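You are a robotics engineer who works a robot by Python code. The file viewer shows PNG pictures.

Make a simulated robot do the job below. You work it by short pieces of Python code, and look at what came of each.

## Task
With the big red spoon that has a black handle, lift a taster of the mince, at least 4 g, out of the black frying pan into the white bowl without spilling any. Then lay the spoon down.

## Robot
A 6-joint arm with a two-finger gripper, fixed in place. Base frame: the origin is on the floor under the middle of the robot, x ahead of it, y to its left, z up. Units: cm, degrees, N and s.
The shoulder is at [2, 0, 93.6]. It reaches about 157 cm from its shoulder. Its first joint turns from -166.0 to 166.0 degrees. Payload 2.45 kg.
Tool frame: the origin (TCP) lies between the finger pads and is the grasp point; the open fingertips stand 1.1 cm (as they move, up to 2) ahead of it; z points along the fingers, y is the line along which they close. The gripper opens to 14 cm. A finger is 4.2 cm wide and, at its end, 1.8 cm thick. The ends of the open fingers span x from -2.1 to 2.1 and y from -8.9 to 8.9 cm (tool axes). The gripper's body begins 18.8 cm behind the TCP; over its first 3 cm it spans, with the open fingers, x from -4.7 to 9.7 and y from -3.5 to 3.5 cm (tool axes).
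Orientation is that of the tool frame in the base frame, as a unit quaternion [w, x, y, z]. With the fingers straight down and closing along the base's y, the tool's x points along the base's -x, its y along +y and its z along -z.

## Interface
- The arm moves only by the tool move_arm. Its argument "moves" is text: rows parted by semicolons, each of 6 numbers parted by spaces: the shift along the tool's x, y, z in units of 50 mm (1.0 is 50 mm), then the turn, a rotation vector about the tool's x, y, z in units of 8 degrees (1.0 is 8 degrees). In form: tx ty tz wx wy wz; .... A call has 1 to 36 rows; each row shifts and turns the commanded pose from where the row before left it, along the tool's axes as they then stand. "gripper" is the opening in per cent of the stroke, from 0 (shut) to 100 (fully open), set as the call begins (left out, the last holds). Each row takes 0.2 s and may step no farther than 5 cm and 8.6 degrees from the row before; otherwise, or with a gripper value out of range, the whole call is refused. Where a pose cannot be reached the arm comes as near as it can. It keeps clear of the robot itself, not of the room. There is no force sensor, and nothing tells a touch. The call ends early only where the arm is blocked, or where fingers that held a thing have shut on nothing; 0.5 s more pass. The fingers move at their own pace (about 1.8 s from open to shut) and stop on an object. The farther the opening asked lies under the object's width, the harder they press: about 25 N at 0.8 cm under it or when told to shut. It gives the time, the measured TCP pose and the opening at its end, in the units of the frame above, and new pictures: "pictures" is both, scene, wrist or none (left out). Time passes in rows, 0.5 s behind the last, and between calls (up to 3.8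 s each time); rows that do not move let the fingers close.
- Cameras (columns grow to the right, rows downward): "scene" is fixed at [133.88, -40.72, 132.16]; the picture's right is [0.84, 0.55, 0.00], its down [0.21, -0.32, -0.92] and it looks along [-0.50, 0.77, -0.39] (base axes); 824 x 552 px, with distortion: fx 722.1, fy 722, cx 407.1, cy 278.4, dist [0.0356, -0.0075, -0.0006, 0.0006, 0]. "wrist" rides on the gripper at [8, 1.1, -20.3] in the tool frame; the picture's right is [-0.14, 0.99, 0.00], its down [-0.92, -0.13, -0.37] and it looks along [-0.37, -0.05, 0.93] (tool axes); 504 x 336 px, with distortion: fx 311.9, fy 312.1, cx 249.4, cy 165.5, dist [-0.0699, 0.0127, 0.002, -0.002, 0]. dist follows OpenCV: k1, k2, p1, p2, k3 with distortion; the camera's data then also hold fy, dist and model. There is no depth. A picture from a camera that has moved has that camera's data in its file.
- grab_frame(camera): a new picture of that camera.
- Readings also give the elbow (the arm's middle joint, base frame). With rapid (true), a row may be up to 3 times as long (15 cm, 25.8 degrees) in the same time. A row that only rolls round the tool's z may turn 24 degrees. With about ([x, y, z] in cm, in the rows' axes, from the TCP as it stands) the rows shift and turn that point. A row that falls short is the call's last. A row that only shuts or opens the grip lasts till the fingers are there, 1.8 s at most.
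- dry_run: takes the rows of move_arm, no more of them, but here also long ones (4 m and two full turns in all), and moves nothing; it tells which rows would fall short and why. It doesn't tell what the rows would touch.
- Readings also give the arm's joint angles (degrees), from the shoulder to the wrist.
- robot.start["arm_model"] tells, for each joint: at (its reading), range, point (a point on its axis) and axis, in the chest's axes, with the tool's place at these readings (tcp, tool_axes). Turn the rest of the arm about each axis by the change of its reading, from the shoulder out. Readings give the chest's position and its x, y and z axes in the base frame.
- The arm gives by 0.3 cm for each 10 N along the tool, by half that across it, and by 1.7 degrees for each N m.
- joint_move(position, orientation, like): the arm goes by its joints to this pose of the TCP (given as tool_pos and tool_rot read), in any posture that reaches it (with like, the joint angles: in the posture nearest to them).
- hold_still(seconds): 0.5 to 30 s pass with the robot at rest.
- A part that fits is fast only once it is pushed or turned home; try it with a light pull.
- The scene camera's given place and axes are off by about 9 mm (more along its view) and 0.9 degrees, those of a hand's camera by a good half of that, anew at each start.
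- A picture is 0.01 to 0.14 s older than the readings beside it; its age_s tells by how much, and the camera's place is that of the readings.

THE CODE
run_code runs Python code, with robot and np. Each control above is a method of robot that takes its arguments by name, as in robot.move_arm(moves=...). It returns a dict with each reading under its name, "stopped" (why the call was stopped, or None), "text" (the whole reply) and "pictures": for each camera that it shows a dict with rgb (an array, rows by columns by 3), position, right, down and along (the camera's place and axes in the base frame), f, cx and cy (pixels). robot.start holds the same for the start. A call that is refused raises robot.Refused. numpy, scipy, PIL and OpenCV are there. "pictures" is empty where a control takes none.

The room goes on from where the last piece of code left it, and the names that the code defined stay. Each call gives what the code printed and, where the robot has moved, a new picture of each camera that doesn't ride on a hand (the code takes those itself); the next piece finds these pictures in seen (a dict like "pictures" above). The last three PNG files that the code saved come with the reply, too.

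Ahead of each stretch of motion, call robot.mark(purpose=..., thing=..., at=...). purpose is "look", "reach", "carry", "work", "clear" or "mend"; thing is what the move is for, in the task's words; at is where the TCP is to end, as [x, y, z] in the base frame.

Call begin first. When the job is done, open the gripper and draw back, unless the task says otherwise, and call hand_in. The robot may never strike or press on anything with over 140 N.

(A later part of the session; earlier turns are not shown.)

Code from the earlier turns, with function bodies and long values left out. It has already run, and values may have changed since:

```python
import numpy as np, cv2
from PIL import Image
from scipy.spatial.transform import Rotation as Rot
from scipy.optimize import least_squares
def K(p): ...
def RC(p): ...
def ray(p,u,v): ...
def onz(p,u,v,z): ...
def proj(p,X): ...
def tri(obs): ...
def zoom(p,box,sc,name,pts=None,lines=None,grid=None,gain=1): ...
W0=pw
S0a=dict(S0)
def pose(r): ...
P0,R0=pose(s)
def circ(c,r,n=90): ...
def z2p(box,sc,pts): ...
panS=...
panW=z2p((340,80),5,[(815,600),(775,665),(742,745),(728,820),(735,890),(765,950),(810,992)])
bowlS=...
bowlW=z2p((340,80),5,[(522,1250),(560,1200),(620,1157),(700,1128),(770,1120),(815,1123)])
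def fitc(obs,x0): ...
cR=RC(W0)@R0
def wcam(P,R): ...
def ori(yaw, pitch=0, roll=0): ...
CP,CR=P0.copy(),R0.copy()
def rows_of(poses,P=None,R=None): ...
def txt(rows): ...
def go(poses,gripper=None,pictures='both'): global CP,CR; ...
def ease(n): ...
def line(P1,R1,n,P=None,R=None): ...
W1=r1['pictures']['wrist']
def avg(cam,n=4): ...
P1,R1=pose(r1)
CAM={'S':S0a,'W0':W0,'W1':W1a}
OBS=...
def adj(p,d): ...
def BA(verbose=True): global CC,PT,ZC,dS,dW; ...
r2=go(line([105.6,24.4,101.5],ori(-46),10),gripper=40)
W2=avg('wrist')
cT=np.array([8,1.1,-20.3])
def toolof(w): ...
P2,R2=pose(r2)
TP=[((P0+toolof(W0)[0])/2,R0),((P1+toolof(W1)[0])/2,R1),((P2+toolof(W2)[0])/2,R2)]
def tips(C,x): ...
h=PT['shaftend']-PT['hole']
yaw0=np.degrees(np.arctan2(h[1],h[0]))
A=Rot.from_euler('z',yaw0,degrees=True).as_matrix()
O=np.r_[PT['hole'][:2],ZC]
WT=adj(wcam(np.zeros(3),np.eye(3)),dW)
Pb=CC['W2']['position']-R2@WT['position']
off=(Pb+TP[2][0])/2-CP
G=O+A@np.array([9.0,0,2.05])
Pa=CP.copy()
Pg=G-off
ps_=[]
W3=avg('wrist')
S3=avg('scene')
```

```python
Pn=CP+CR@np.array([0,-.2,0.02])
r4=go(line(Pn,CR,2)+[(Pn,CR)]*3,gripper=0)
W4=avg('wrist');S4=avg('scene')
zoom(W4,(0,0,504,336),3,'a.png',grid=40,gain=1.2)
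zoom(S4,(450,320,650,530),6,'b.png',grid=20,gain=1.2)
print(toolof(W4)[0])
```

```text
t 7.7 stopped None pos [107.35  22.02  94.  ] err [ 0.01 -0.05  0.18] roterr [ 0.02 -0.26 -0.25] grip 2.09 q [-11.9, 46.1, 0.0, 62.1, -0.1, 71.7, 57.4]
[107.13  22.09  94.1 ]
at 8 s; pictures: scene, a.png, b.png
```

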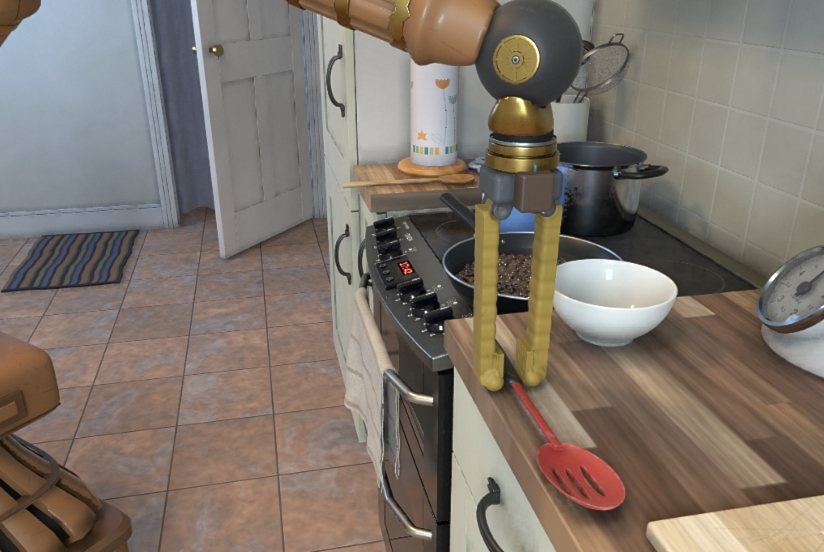

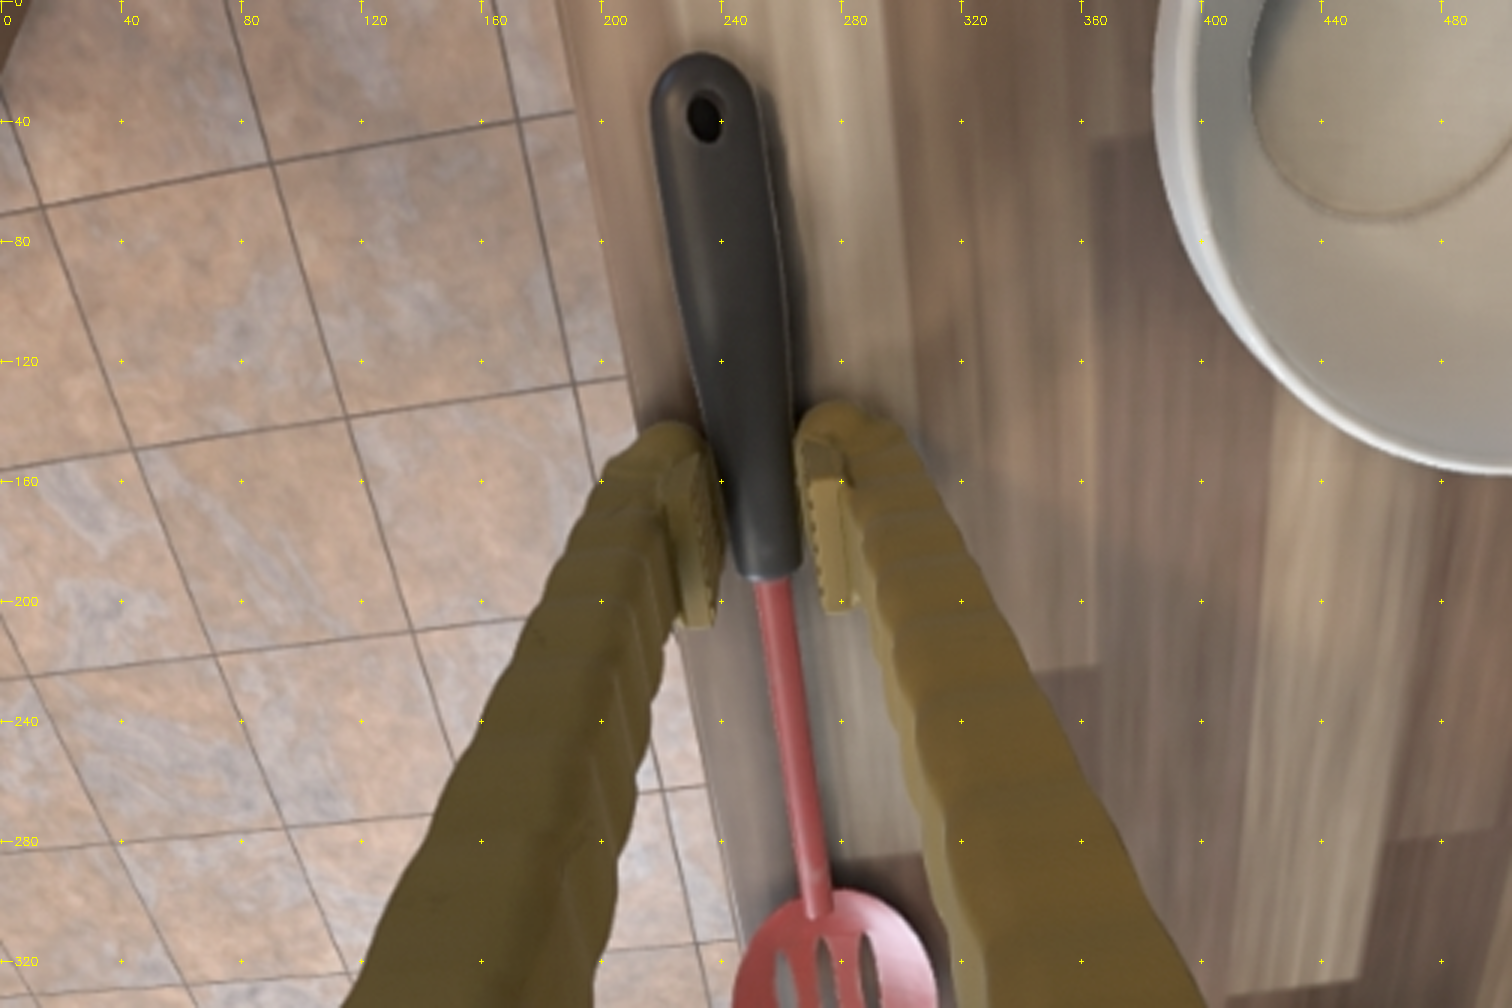

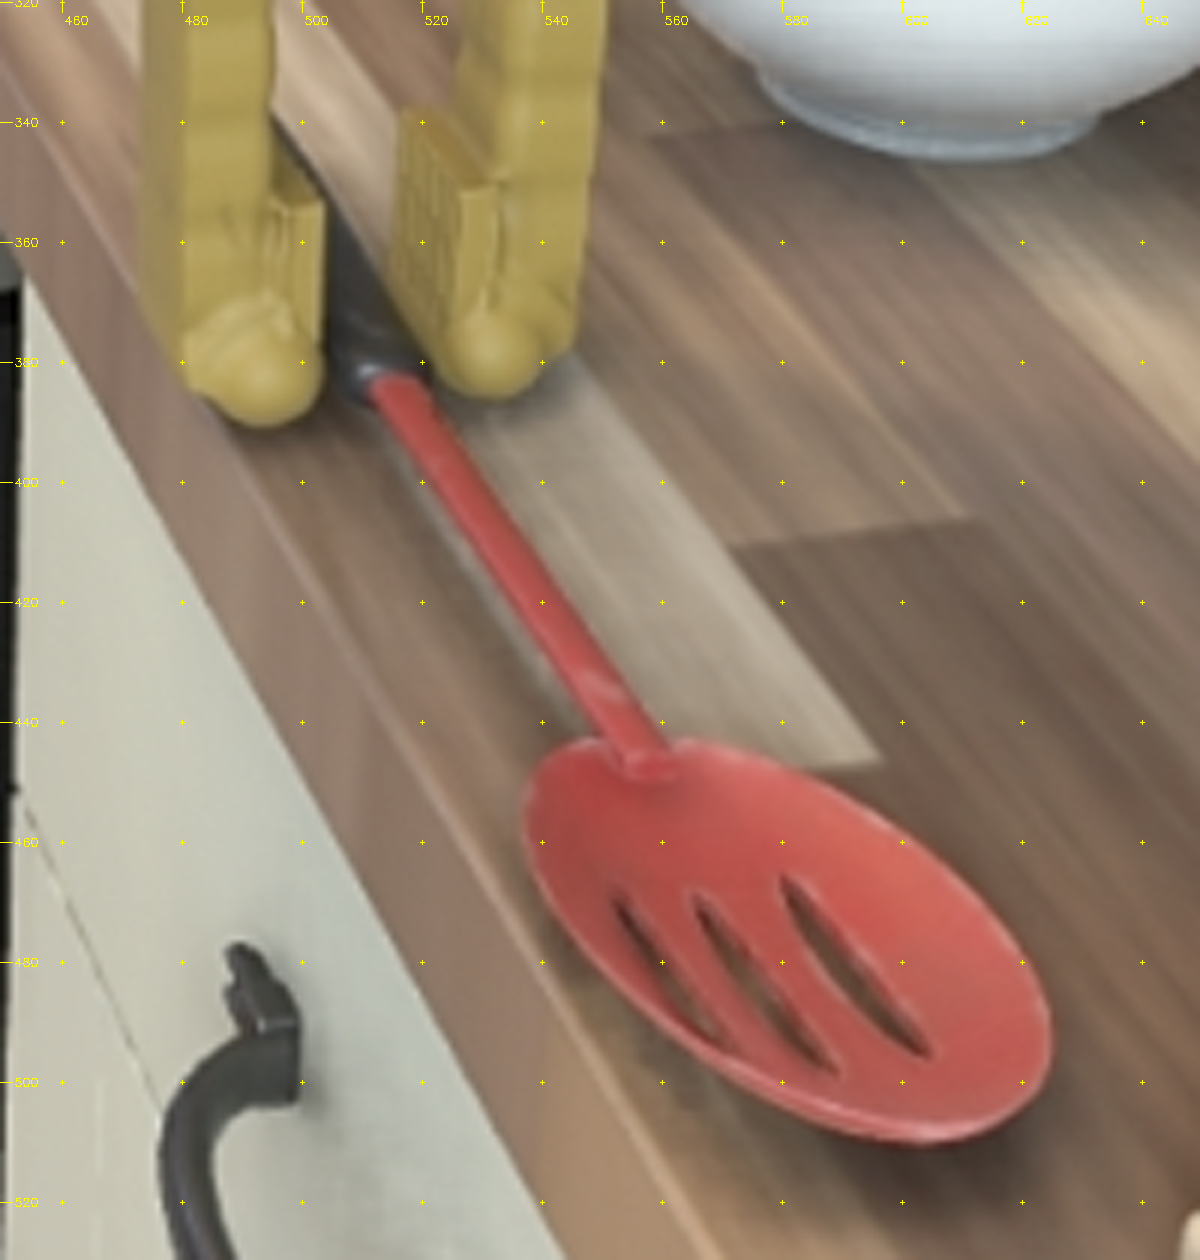

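```python
W4b=avg('wrist'); print('change',np.abs(W4b['rgb'].astype(int)-W4['rgb']).max())
SC=CC['S']
rimS=z2p((450,320),6,[(590,739),(548,757),(527,800),(526,850),(545,900),(590,962),(650,1020),(720,1066),(800,1102),(880,1125),(940,1130),(1000,1114),(1040,1077),(1054,1030),(1040,975),(1000,915),(940,856),(870,802),(800,766),(730,743)])
rimW2=z2p((230,230),6,[(195,228),(150,275),(120,345),(111,410),(122,490),(160,560),(210,600),(260,614),(330,603),(385,560),(425,490),(438,420),(428,340),(395,272),(345,225),(295,208)])
rimW1=z2p((250,220),10,[(400,558),(330,578),(260,625),(190,700),(145,780),(129,860),(140,935),(185,985),(260,998),(340,977),(420,920),(490,830),(528,745),(535,680),(520,615)])
def onplane(p,u,v,pl):
    o=A.T@(p['position']-O); d=A.T@ray(p,u,v)
    t=(pl[0]+pl[1]*(o[0]-27)+pl[2]*o[1]-o[2])/(d[2]-pl[1]*d[0]-pl[2]*d[1]); return o+t*d
def fr_(x):
    r=[]
    for p,pts in [(SC,rimS),(CC['W2'],rimW2),(CC['W1'],rimW1)]:
        for u,v in pts:
            q=onplane(p,u,v,x[:3]); r.append((np.hypot((q[0]-x[3])/x[5],(q[1]-x[4])/x[6])-1)*4)
    return r
res=least_squares(fr_,[1.6,0,0,27,0,5,3.4]);print(np.round(res.x,3).tolist(),np.std(res.fun)); SPB=res.x
panW1=z2p((0,0),3,[(1412,3),(1370,55),(1335,125),(1312,195),(1305,255),(1312,330),(1340,400),(1390,452),(1450,480),(1500,485)])
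pan,e=fitc([(SC,panS),(CC['W0'],panW),(CC['W1'],panW1)],[96,52,95,13]);print('pan',pan,e)
bowlW2=z2p((0,0),3,[(1080,15),(1048,90),(1033,190),(1042,280),(1080,365),(1150,432),(1250,464),(1350,460),(1440,425),(1505,375)])
bowlW1=z2p((0,0),3,[(1230,720),(1250,650),(1310,585),(1400,548),(1480,552),(1260,780),(1340,811),(1430,793),(1500,745)])
bowl,e=fitc([(SC,bowlS),(CC['W0'],bowlW),(CC['W1'],bowlW1),(CC['W2'],bowlW2)],[111,39,99,8]);print('bowl',bowl,e)
print('hob corner',tri([(CC['W0'],454.5,228.5),(CC['W1'],404.5,114.5)]))
for z in (88,89,90):
    print(z,[onz(SC,u,v,z)[:2]-pan[:2] for u,v in [(457,275),(470,264),(485,256),(510,254),(535,255),(560,258)]],[onz(CC['W1'],u,v,z)[:2]-pan[:2] for u,v in [(446,120),(460,135),(480,142),(500,144)]])
zoom(CC['W1'],(420,0,504,170),8,'a.png',lines=[proj(CC['W1'],circ(pan[:3],pan[3]))],grid=10,gain=1.5)
zoom(SC,(400,130,700,360),4,'b.png',lines=[proj(SC,circ(pan[:3],pan[3])),proj(SC,circ(bowl[:3],bowl[3])),proj(SC,circ([pan[0],pan[1],87.6],10))],grid=20,gain=1.6)
```

```text
change 15
[1.504, 0.084, -0.103, 26.516, 0.147, 5.027, 3.285] 0.04486074299972159
pan [95.63 54.7  92.64 13.58] 0.08467020340595009
bowl [112.12  38.61  98.91   7.43] 0.12830860757066628
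hob corner (array([97.33, 38.67, 87.38]), [array([-0.3,  0.2]), array([ 0.3, -0.4])])
88 [array([-12.51,  -0.75]), array([-13.03,   4.62]), array([-12.64,   9.29]), array([-9.45, 12.47]), array([-5.62, 14.34]), array([-1.47, 15.28])] [array([  4.81, -10.15]), array([ 8.15, -8.32]), array([10.61, -5.24]), array([12.24, -1.96])]
89 [array([-11.35,  -2.88]), array([-11.86,   2.37]), array([-11.47,   6.94]), array([-8.35, 10.05]), array([-4.61, 11.87]), array([-0.55, 12.79])] [array([  4.35, -10.67]), array([ 7.63, -8.88]), array([10.03, -5.86]), array([11.63, -2.66])]
90 [array([-10.18,  -5.01]), array([-10.69,   0.12]), array([-10.31,   4.59]), array([-7.26,  7.62]), array([-3.6,  9.4]), array([ 0.36, 10.3 ])] [array([  3.9 , -11.19]), array([ 7.1 , -9.44]), array([ 9.46, -6.49]), array([11.02, -3.35])]
at 8 s; pictures: a.png, b.png
```

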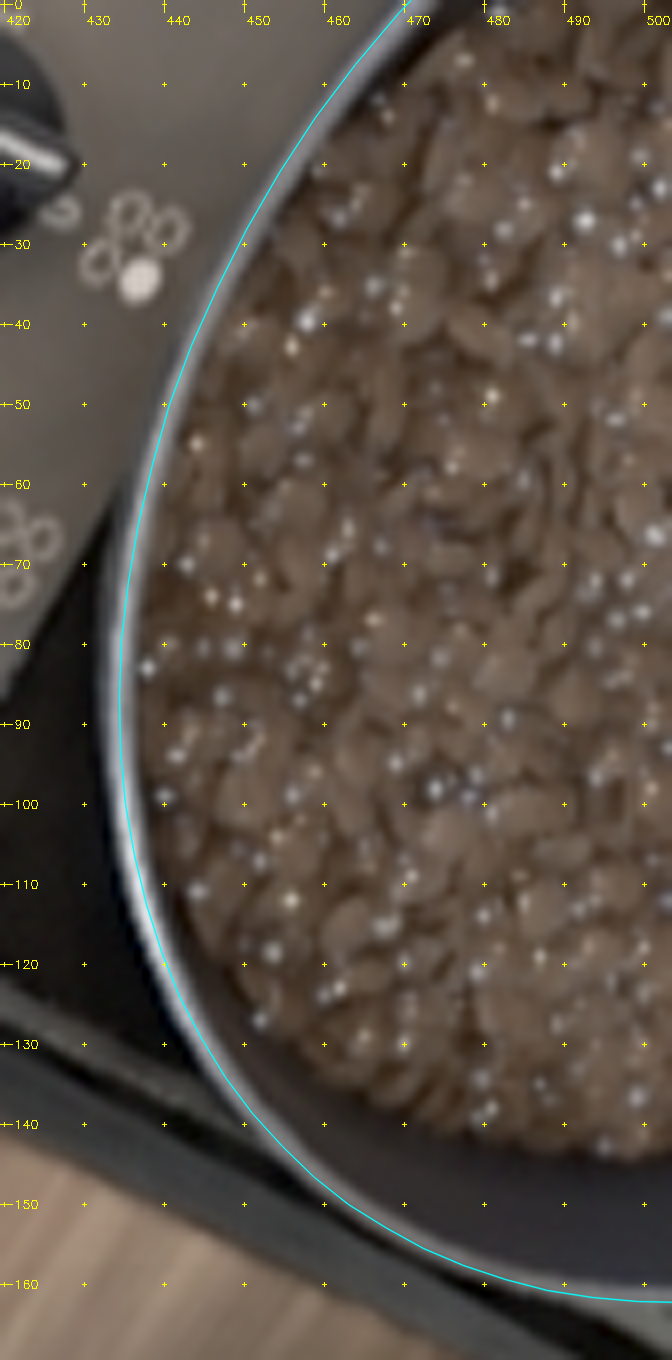

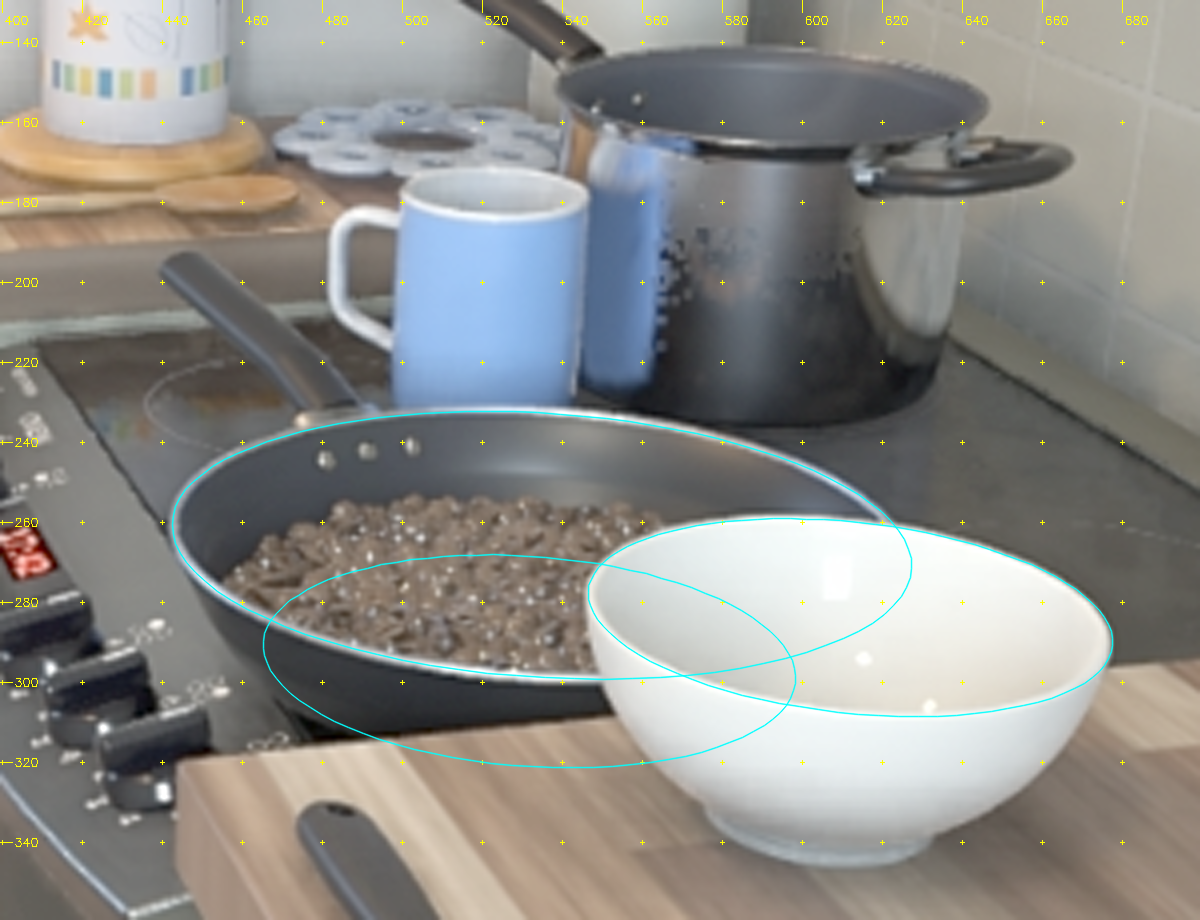

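```python
PG,RG=CP.copy(),CR.copy()   # commanded grasp pose, for laying the spoon back
PGa=(pose(r4)[0]+toolof(W4)[0])/2
def toTool(X): return (np.atleast_2d(X)-PGa)@RG
t=np.linspace(0,2*np.pi,49); ss=SPB[3]+SPB[5]*np.cos(t); yy=SPB[4]+SPB[6]*np.sin(t)
RIM=toTool(O+np.c_[ss,yy,SPB[0]+SPB[1]*(ss-27)+SPB[2]*yy]@A.T)
FN=['hole','neck','shaftend','sl_t','sm_t','sr_t','sm_b','sr_b']
FT=toTool([PT[n] for n in FN]); print(FT,RIM[0])
robot.mark(purpose='carry',thing='big red spoon to the frying pan',at=[72,60,106])
r5=go(line(CP+[-.3,.3,4],CR,5))
W5=avg('wrist');S5=avg('scene')
def sc(p): q=dict(SC); q['rgb']=p['rgb']; return q
def act(r,w): 
    P,R=pose(r); P_,R_=toolof(w); return (P+P_)/2,Rot.from_matrix([R,R_]).mean().as_matrix()
def show(r,w,s_,m=70,k=6):
    P,R=act(r,w)
    zoom(w,(0,0,504,336),3,'a.png',pts=proj(WT,FT),lines=[proj(WT,RIM)],gain=1.3)
    u=proj(SC,P+RIM@R.T); c=u.mean(0).astype(int)
    zoom(s_,(max(c[0]-m-40,0),max(c[1]-m,0),min(c[0]+m+10,824),min(c[1]+m,552)),k,'b.png',pts=list(proj(SC,P+FT@R.T))+list(u[::4]),gain=1.3,grid=20)
show(r5,W5,S5)
```

```text
[[  9.02  -0.03   0.51]
 [ -2.02   0.     0.77]
 [-13.46   0.01   0.93]
 [-15.41  -1.42   1.49]
 [-15.3   -0.04   1.82]
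 [-15.3    1.31   1.76]
 [-19.96   0.04   1.38]
 [-19.88   1.42   1.32]] [-22.52   0.17   0.16]
t 9.0 stopped None pos [106.94  22.29  97.84] err [-0.1  -0.08  0.02] roterr [ 0.11 -0.04 -0.15] grip 1.88 q [-12.0, 45.0, 0.0, 60.3, -0.1, 74.6, 57.6]
at 9 s; pictures: scene, a.png, b.png
```

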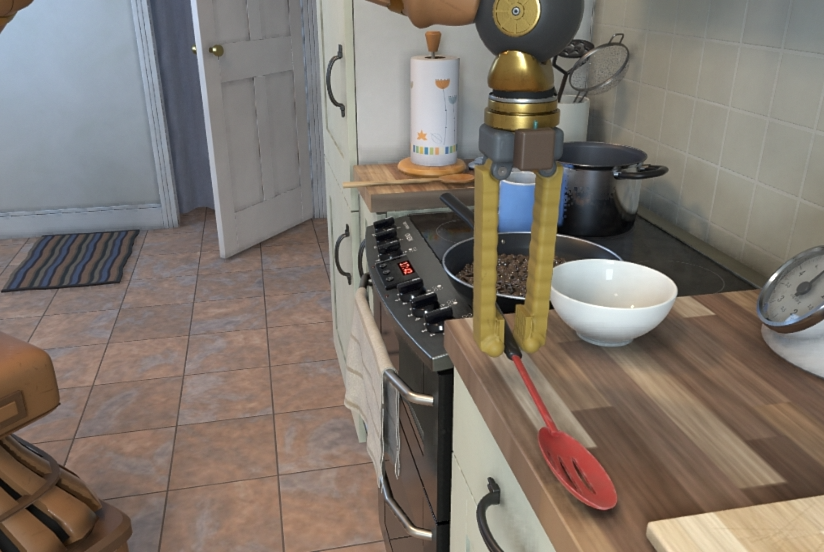

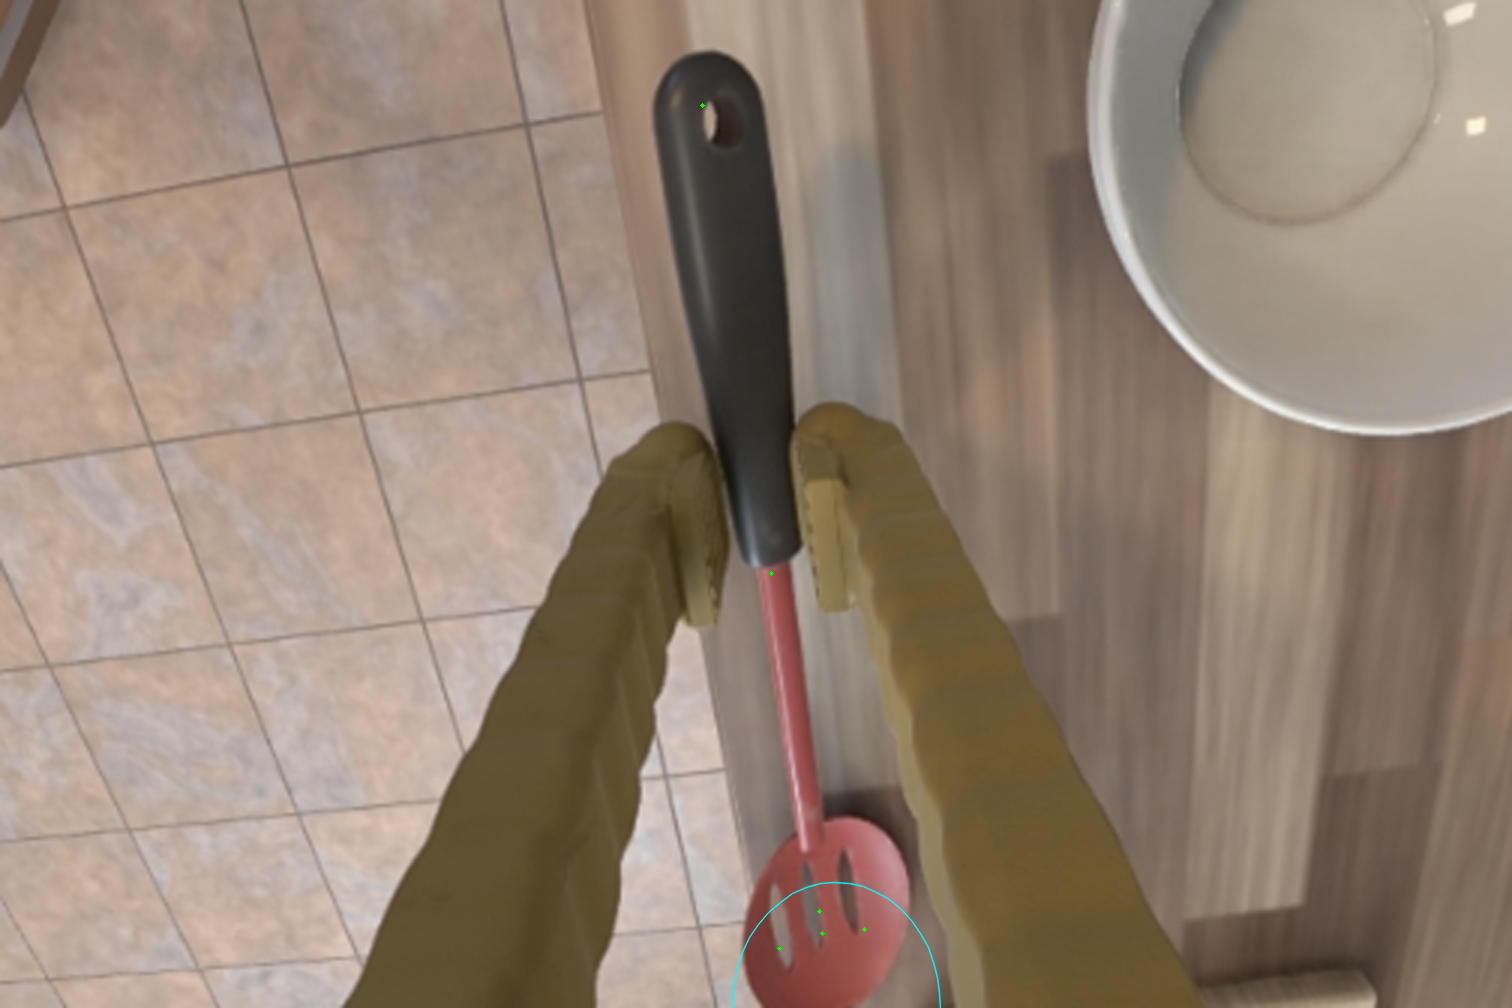

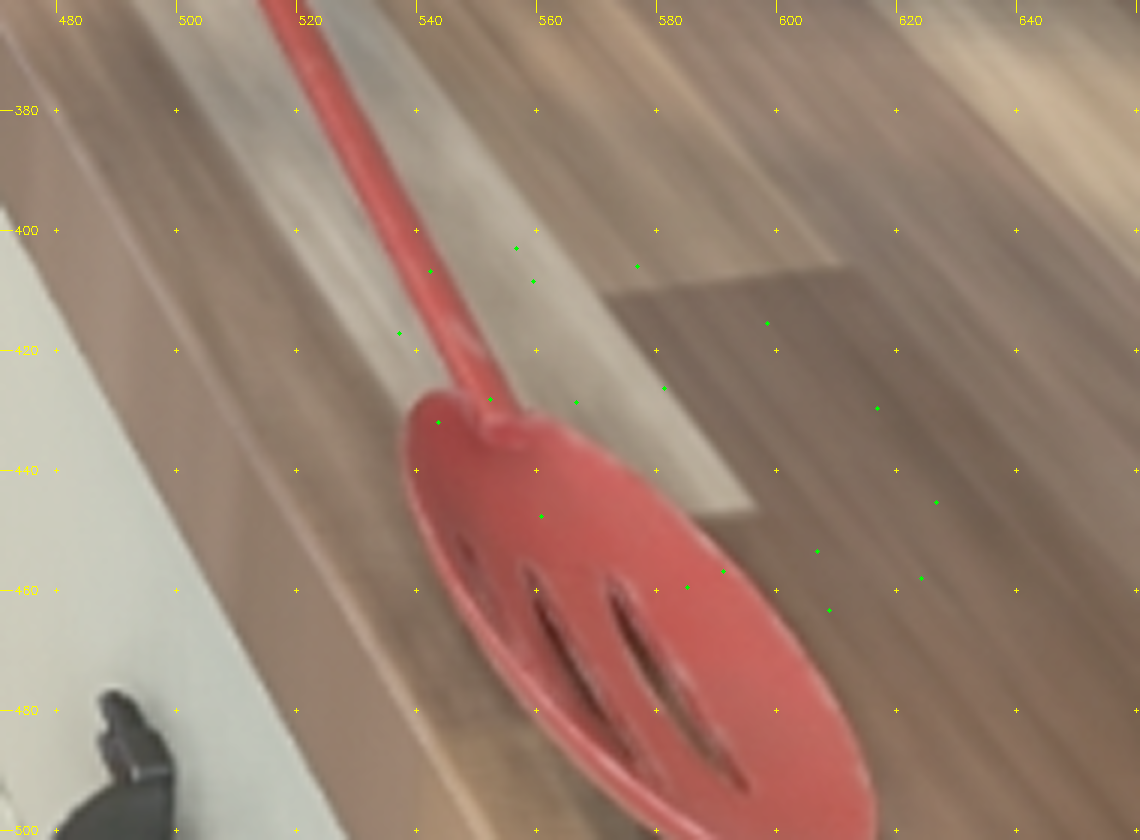

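```python
def pair(pl,box,k,name,gain=1.6):
    x0,y0,x1,y1=box
    ims=[cv2.resize((255*(p['rgb'][y0:y1,x0:x1]/255.)**(1/gain)).astype(np.uint8),None,fx=k,fy=k,interpolation=cv2.INTER_CUBIC) for p in pl]
    Image.fromarray(np.hstack(ims)).save(name)
pair([W4,W5],(215,120,295,220),10,'a.png')
zoom(S5,(465,290,565,380),12,'b.png',gain=1.6,grid=10)
zoom(S5,(520,415,640,525),10,'c.png',gain=1.2,grid=10)
P5,R5=act(r5,W5)
def fitspoon(P,R,wo,so,x0=np.zeros(6)):
    piv=np.array([0,0,1.])
    def T(x,X): return (X-piv)@Rot.from_euler('ZYX',x[3:],degrees=True).as_matrix().T+piv+x[:3]
    def f(x):
        F=dict(zip(FN,T(x,FT)))
        return np.concatenate([proj(WT,F[n])[0]-uv for n,uv in wo.items()]+[proj(SC,P+R@F[n])[0]-uv for n,uv in so.items()])
    r=least_squares(f,x0); print('shift',r.x[:3],'yaw,pitch,roll',r.x[3:],'res',r.fun); return lambda X:T(r.x,X)
T5=fitspoon(P5,R5,{'hole':(241,39.5),'neck':(258,187.5),'shaftend':(270.5,282),'sl_t':(257.5,294),'sm_t':(268.3,286.5),'sr_t':(281,282.5),'sm_b':(273.3,316),'sr_b':(285.3,311.3)},
 {'neck':(517,356.5),'shaftend':(555,433.5),'sm_t':(558,455.3),'sr_t':(572,457.7),'sm_b':(581,493),'sr_b':(595.5,493.8)})
```

```text
shift [-0.11  0.12  0.54] yaw,pitch,roll [ 1.    9.4  17.54] res [-0.38 -0.84  0.64 -0.58 -0.68 -0.61 -1.16  0.37 -0.57  0.11 -1.03  0.08
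 -0.03  0.27 -0.41  0.58  0.17 -1.55  0.86  0.64  0.7   0.82  0.07 -0.36
  0.9   0.59  0.49  0.1 ]
at 9 s; pictures: a.png, b.png, c.png
```

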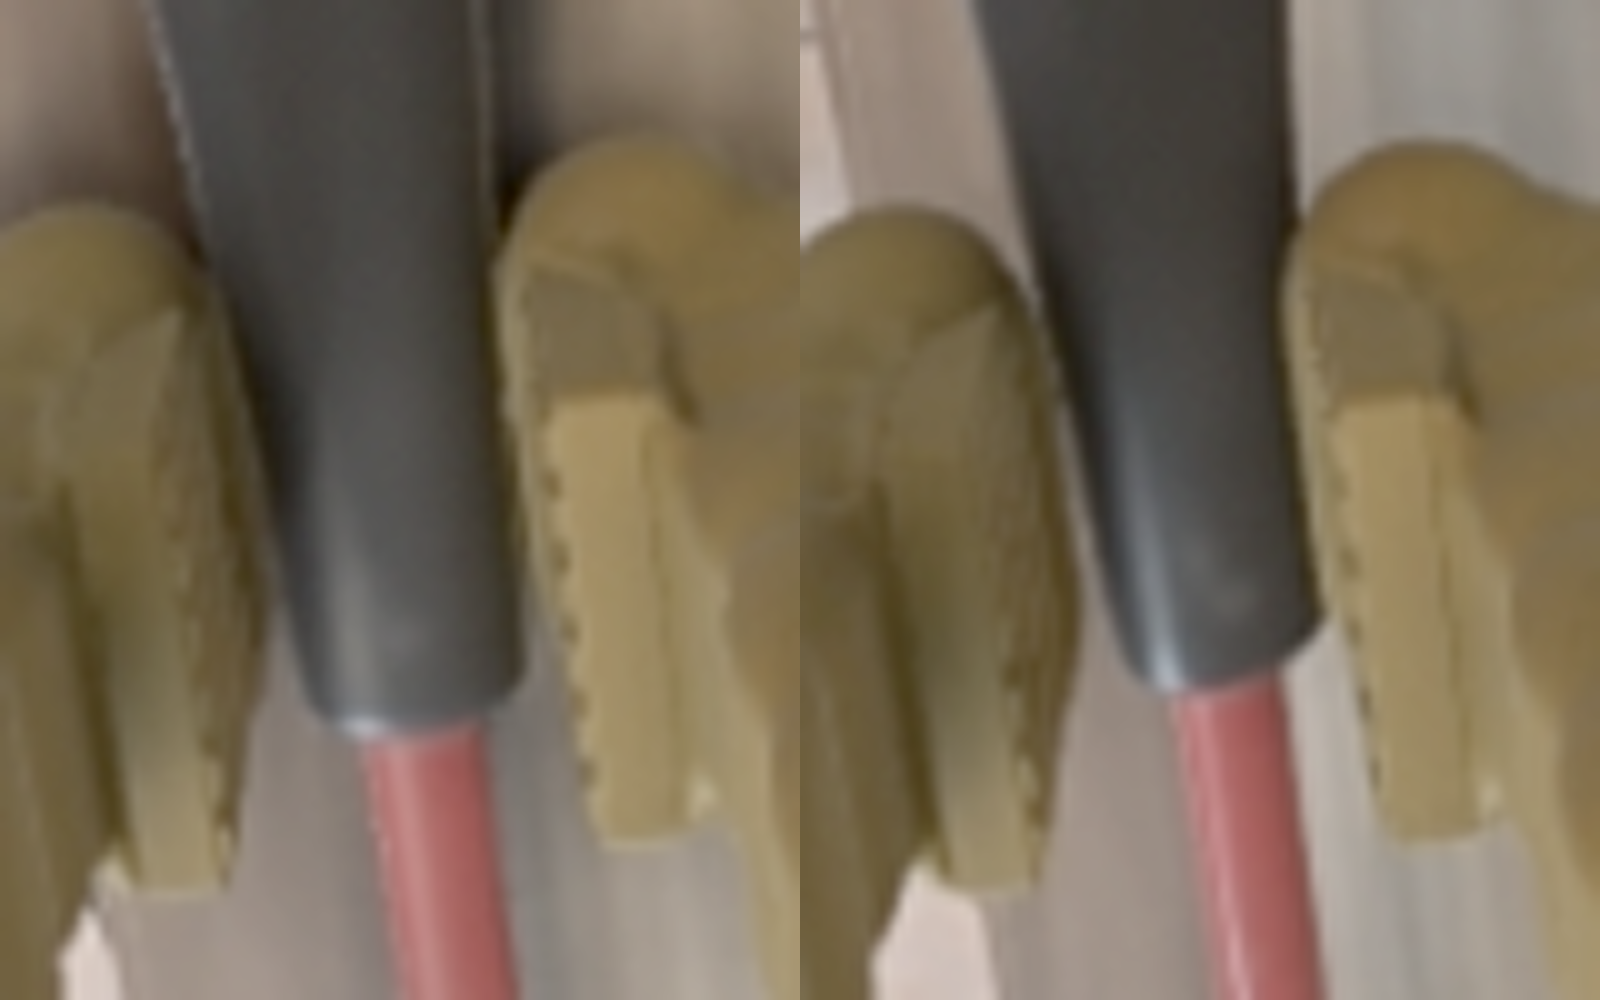

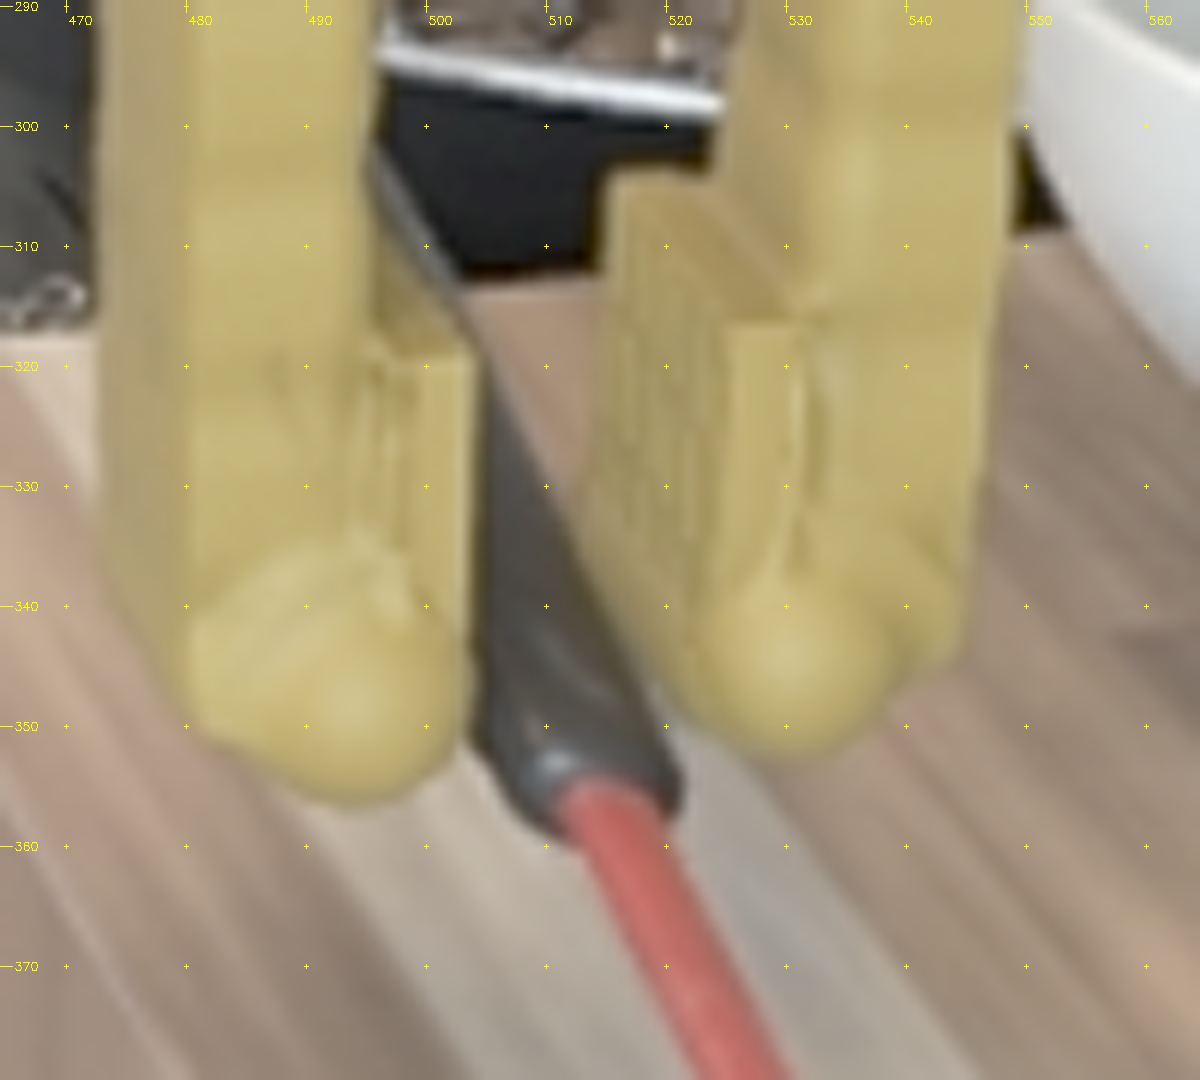

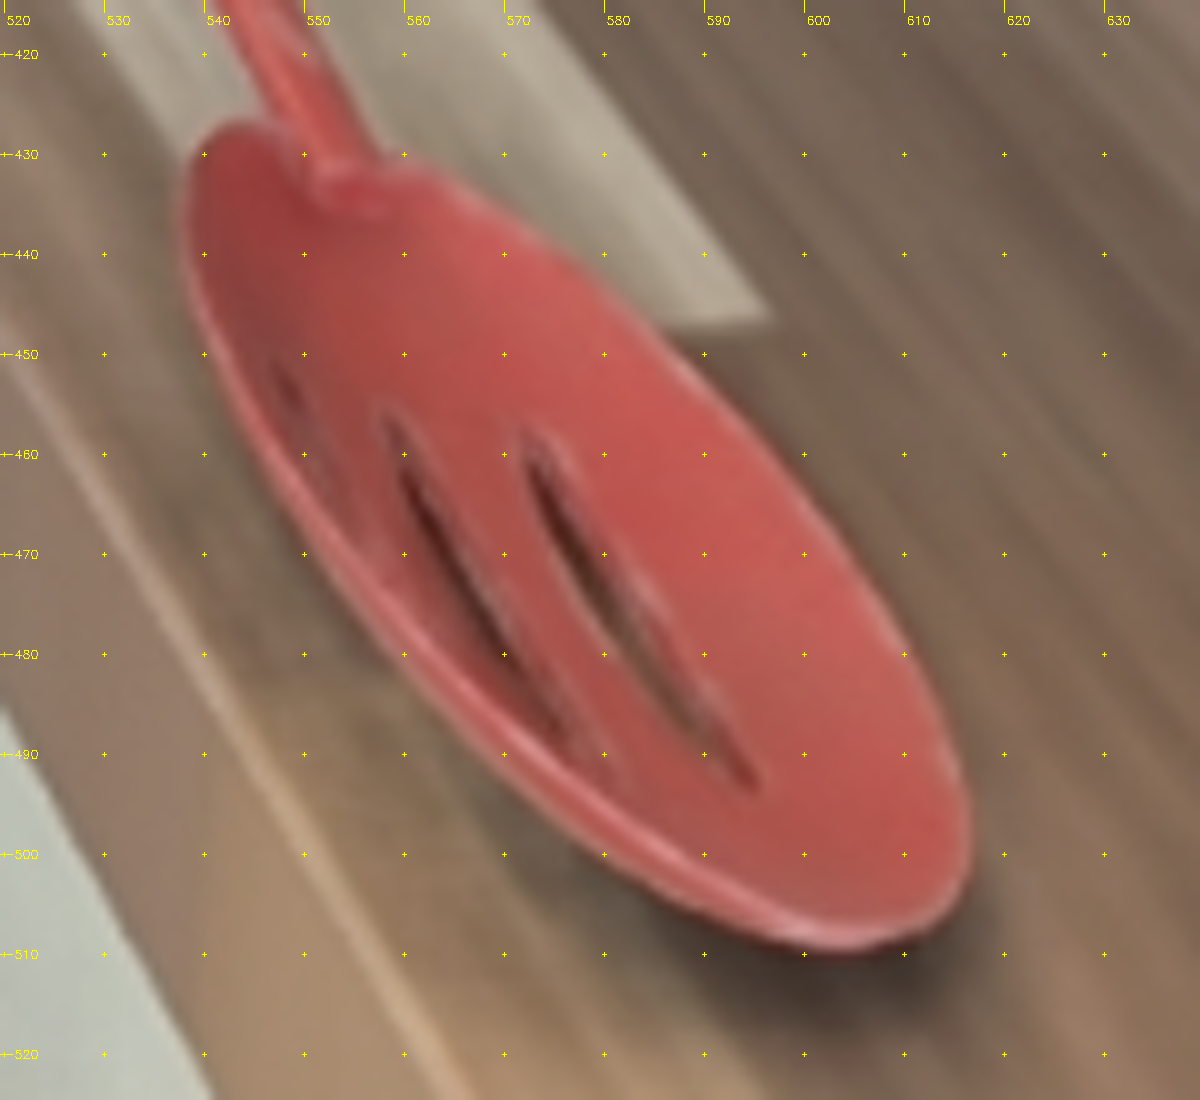

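```python
sp=lambda X:A.T@(np.array(X)-O)
print('end edge',[sp(onz(SC,u,v,ZC)) for u,v in [(445,320),(470,317.3),(498.5,314.3),(540,310)]])
print('front edge',[sp(onz(SC,u,v,ZC)) for u,v in [(453,334),(487,389),(568,529)]])
print('front edge W3',[sp(onz(adj(W3,dW),u,v,ZC)) for u,v in [(181,0),(206,126),(235,260),(245,312)]])
print('pan',sp(pan[:3]),'knob',sp(tri([(SC,448,307.5),(CC['W1'],411,61.5),(CC['W0'],475.5,196)])[0]))
print('head now',[np.round(sp(P5+R5@x),2) for x in T5(FT)[3:]],(P5+T5(RIM)@R5.T)[:,2].min()-ZC)
# outline of the handle from W3
c3=adj(W3,dW)
from scipy.ndimage import map_coordinates
img=W3['rgb'].astype(float); f_=img[...,0]-img[...,2]+.25*img[...,0]
ys=np.arange(-2,2,.02)
for s_ in np.arange(-.5,11,.5):
    uv=proj(c3,O+np.c_[np.full_like(ys,s_),ys,np.full_like(ys,.85)]@A.T); v=map_coordinates(f_,[uv[:,1],uv[:,0]],order=3); g=np.gradient(v)
    l=ys[np.argmin(np.where(ys<-.6,g,0))]; r_=ys[np.argmax(np.where(ys>.6,g,0))]; print(s_,round(l,2),round(r_,2),round(r_-l,2))
```

```text
end edge [array([-7.09, -2.96,  0.  ]), array([-7.2 ,  0.37,  0.  ]), array([-7.31,  4.21,  0.  ]), array([-7.45,  9.93,  0.  ])]
front edge [array([-3.11, -2.97,  0.  ]), array([ 9.93, -2.73,  0.  ]), array([31.23, -2.77,  0.  ])]
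front edge W3 [array([-2.76, -2.81,  0.  ]), array([ 5.78, -2.8 ,  0.  ]), array([17.99, -2.61,  0.  ]), array([24.24, -2.65,  0.  ])]
pan [-22.42  14.58   0.62] knob [-16.6    0.08  -2.75]
head now [array([23.85, -1.7 ,  1.77]), array([23.64, -0.47,  1.07]), array([23.6 ,  0.83,  0.72]), array([28.3 , -0.35,  0.7 ]), array([28.19,  0.99,  0.37])] 0.46025840383215666
-0.5 -0.96 1.04 2.0
0.0 -1.12 1.62 2.74
0.5 -1.14 1.66 2.8
1.0 -1.14 1.66 2.8
1.5 -1.18 1.7 2.88
2.0 -1.18 1.76 2.94
2.5 -1.18 1.78 2.96
3.0 -1.16 1.78 2.94
3.5 -1.14 1.78 2.92
4.0 -1.16 1.78 2.94
4.5 -1.12 1.68 2.8
5.0 -1.08 1.82 2.9
5.5 -1.04 1.84 2.88
6.0 -1.02 1.82 2.84
6.5 -1.0 1.68 2.68
7.0 -0.94 1.62 2.56
7.5 -1.94 1.52 3.46
8.0 -1.86 1.58 3.44
8.5 -1.88 1.46 3.34
9.0 -1.86 1.44 3.3
9.5 -0.86 1.4 2.26
10.0 -0.84 1.34 2.18
10.5 -0.8 0.92 1.72
at 9 s; pictures: none, as the robot has not moved
```

```python
off=np.array([-.1,-.07,.15])
G=O+A@np.array([-3.8,-.05,2.4]); print(G)
robot.mark(purpose='mend',thing='big red spoon: set down for a firmer grip on its handle',at=[round(float(v),1) for v in G])
Pa=CP.copy(); Pg=G-off; y1=yaw0+4
n=12
ps_=[(np.r_[Pa[:2]+(Pg[:2]-Pa[:2])*v,Pa[2]+(Pg[2]-Pa[2])*u],ori(yaw0-.1+4.1*v)) for u,v in zip(ease(n),np.r_[ease(n-2),1,1])]
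r6=go(ps_)
W6=avg('wrist');S6=avg('scene')
zoom(W6,(0,0,504,336),3,'a.png',grid=20,gain=1.3)
zoom(S6,(430,270,620,460),6,'b.png',grid=10,gain=1.3)
```

```text
[98.21 31.17 94.42]
t 11.8 stopped None pos [98.37 31.18 94.48] err [ 0.06 -0.06  0.21] roterr [0.12 0.32 0.36] grip 1.82 q [-17.9, 40.3, 0.0, 73.0, 0.2, 66.8, 59.6]
at 12 s; pictures: scene, a.png, b.png
```

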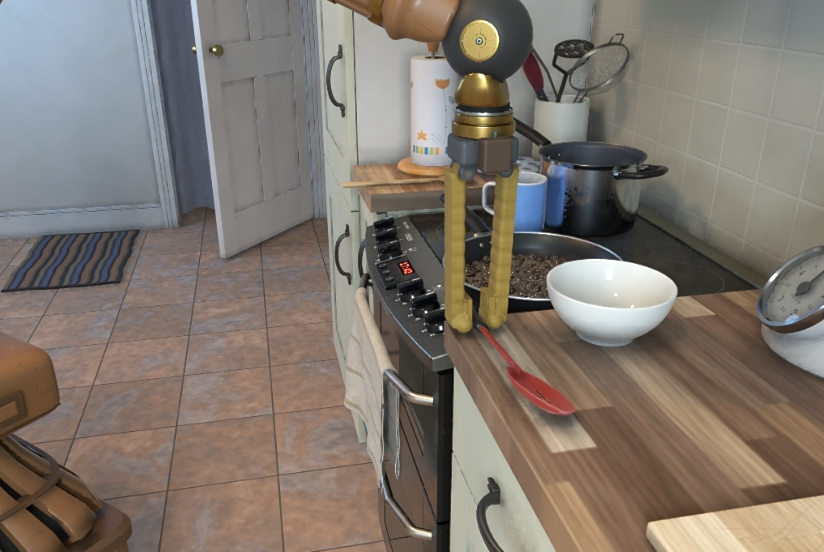

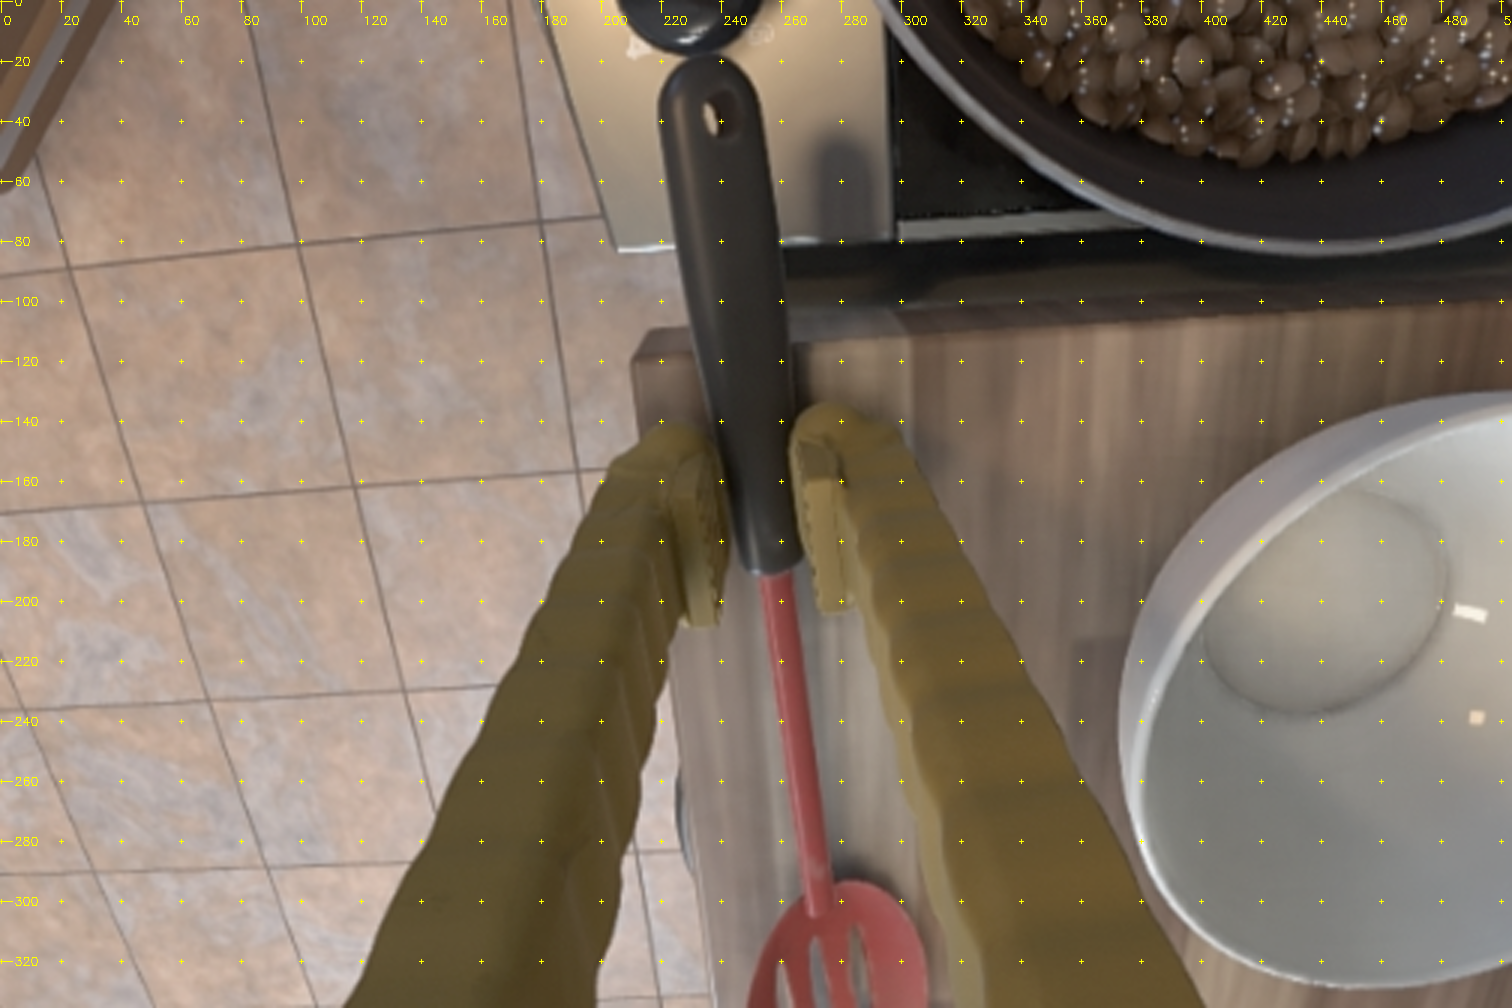

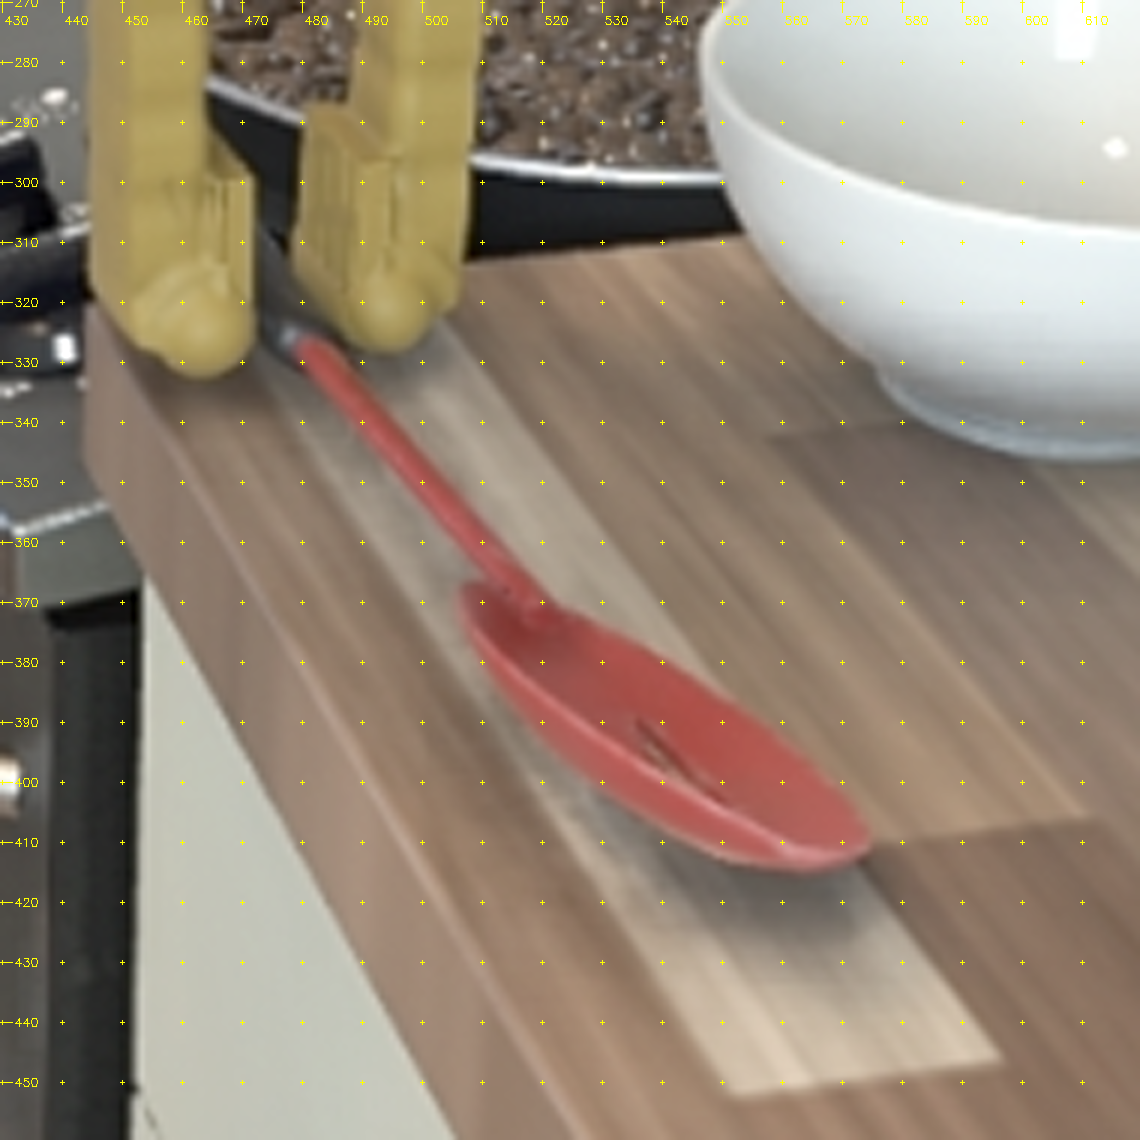

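```python
r7=go([(CP,CR)]*4,gripper=30)
W7=avg('wrist');S7=avg('scene')
zoom(W7,(150,0,350,336),4,'a.png',grid=20,gain=1.3)
zoom(S7,(430,270,620,460),6,'b.png',grid=10,gain=1.3)
```

```text
t 13.4 stopped None pos [98.43 31.3  94.33] err [0.12 0.06 0.06] roterr [ 0.07 -0.15  0.25] grip 4.2 q [-18.0, 40.3, 0.0, 73.2, -0.3, 66.4, 59.9]
at 13 s; pictures: scene, a.png, b.png
```

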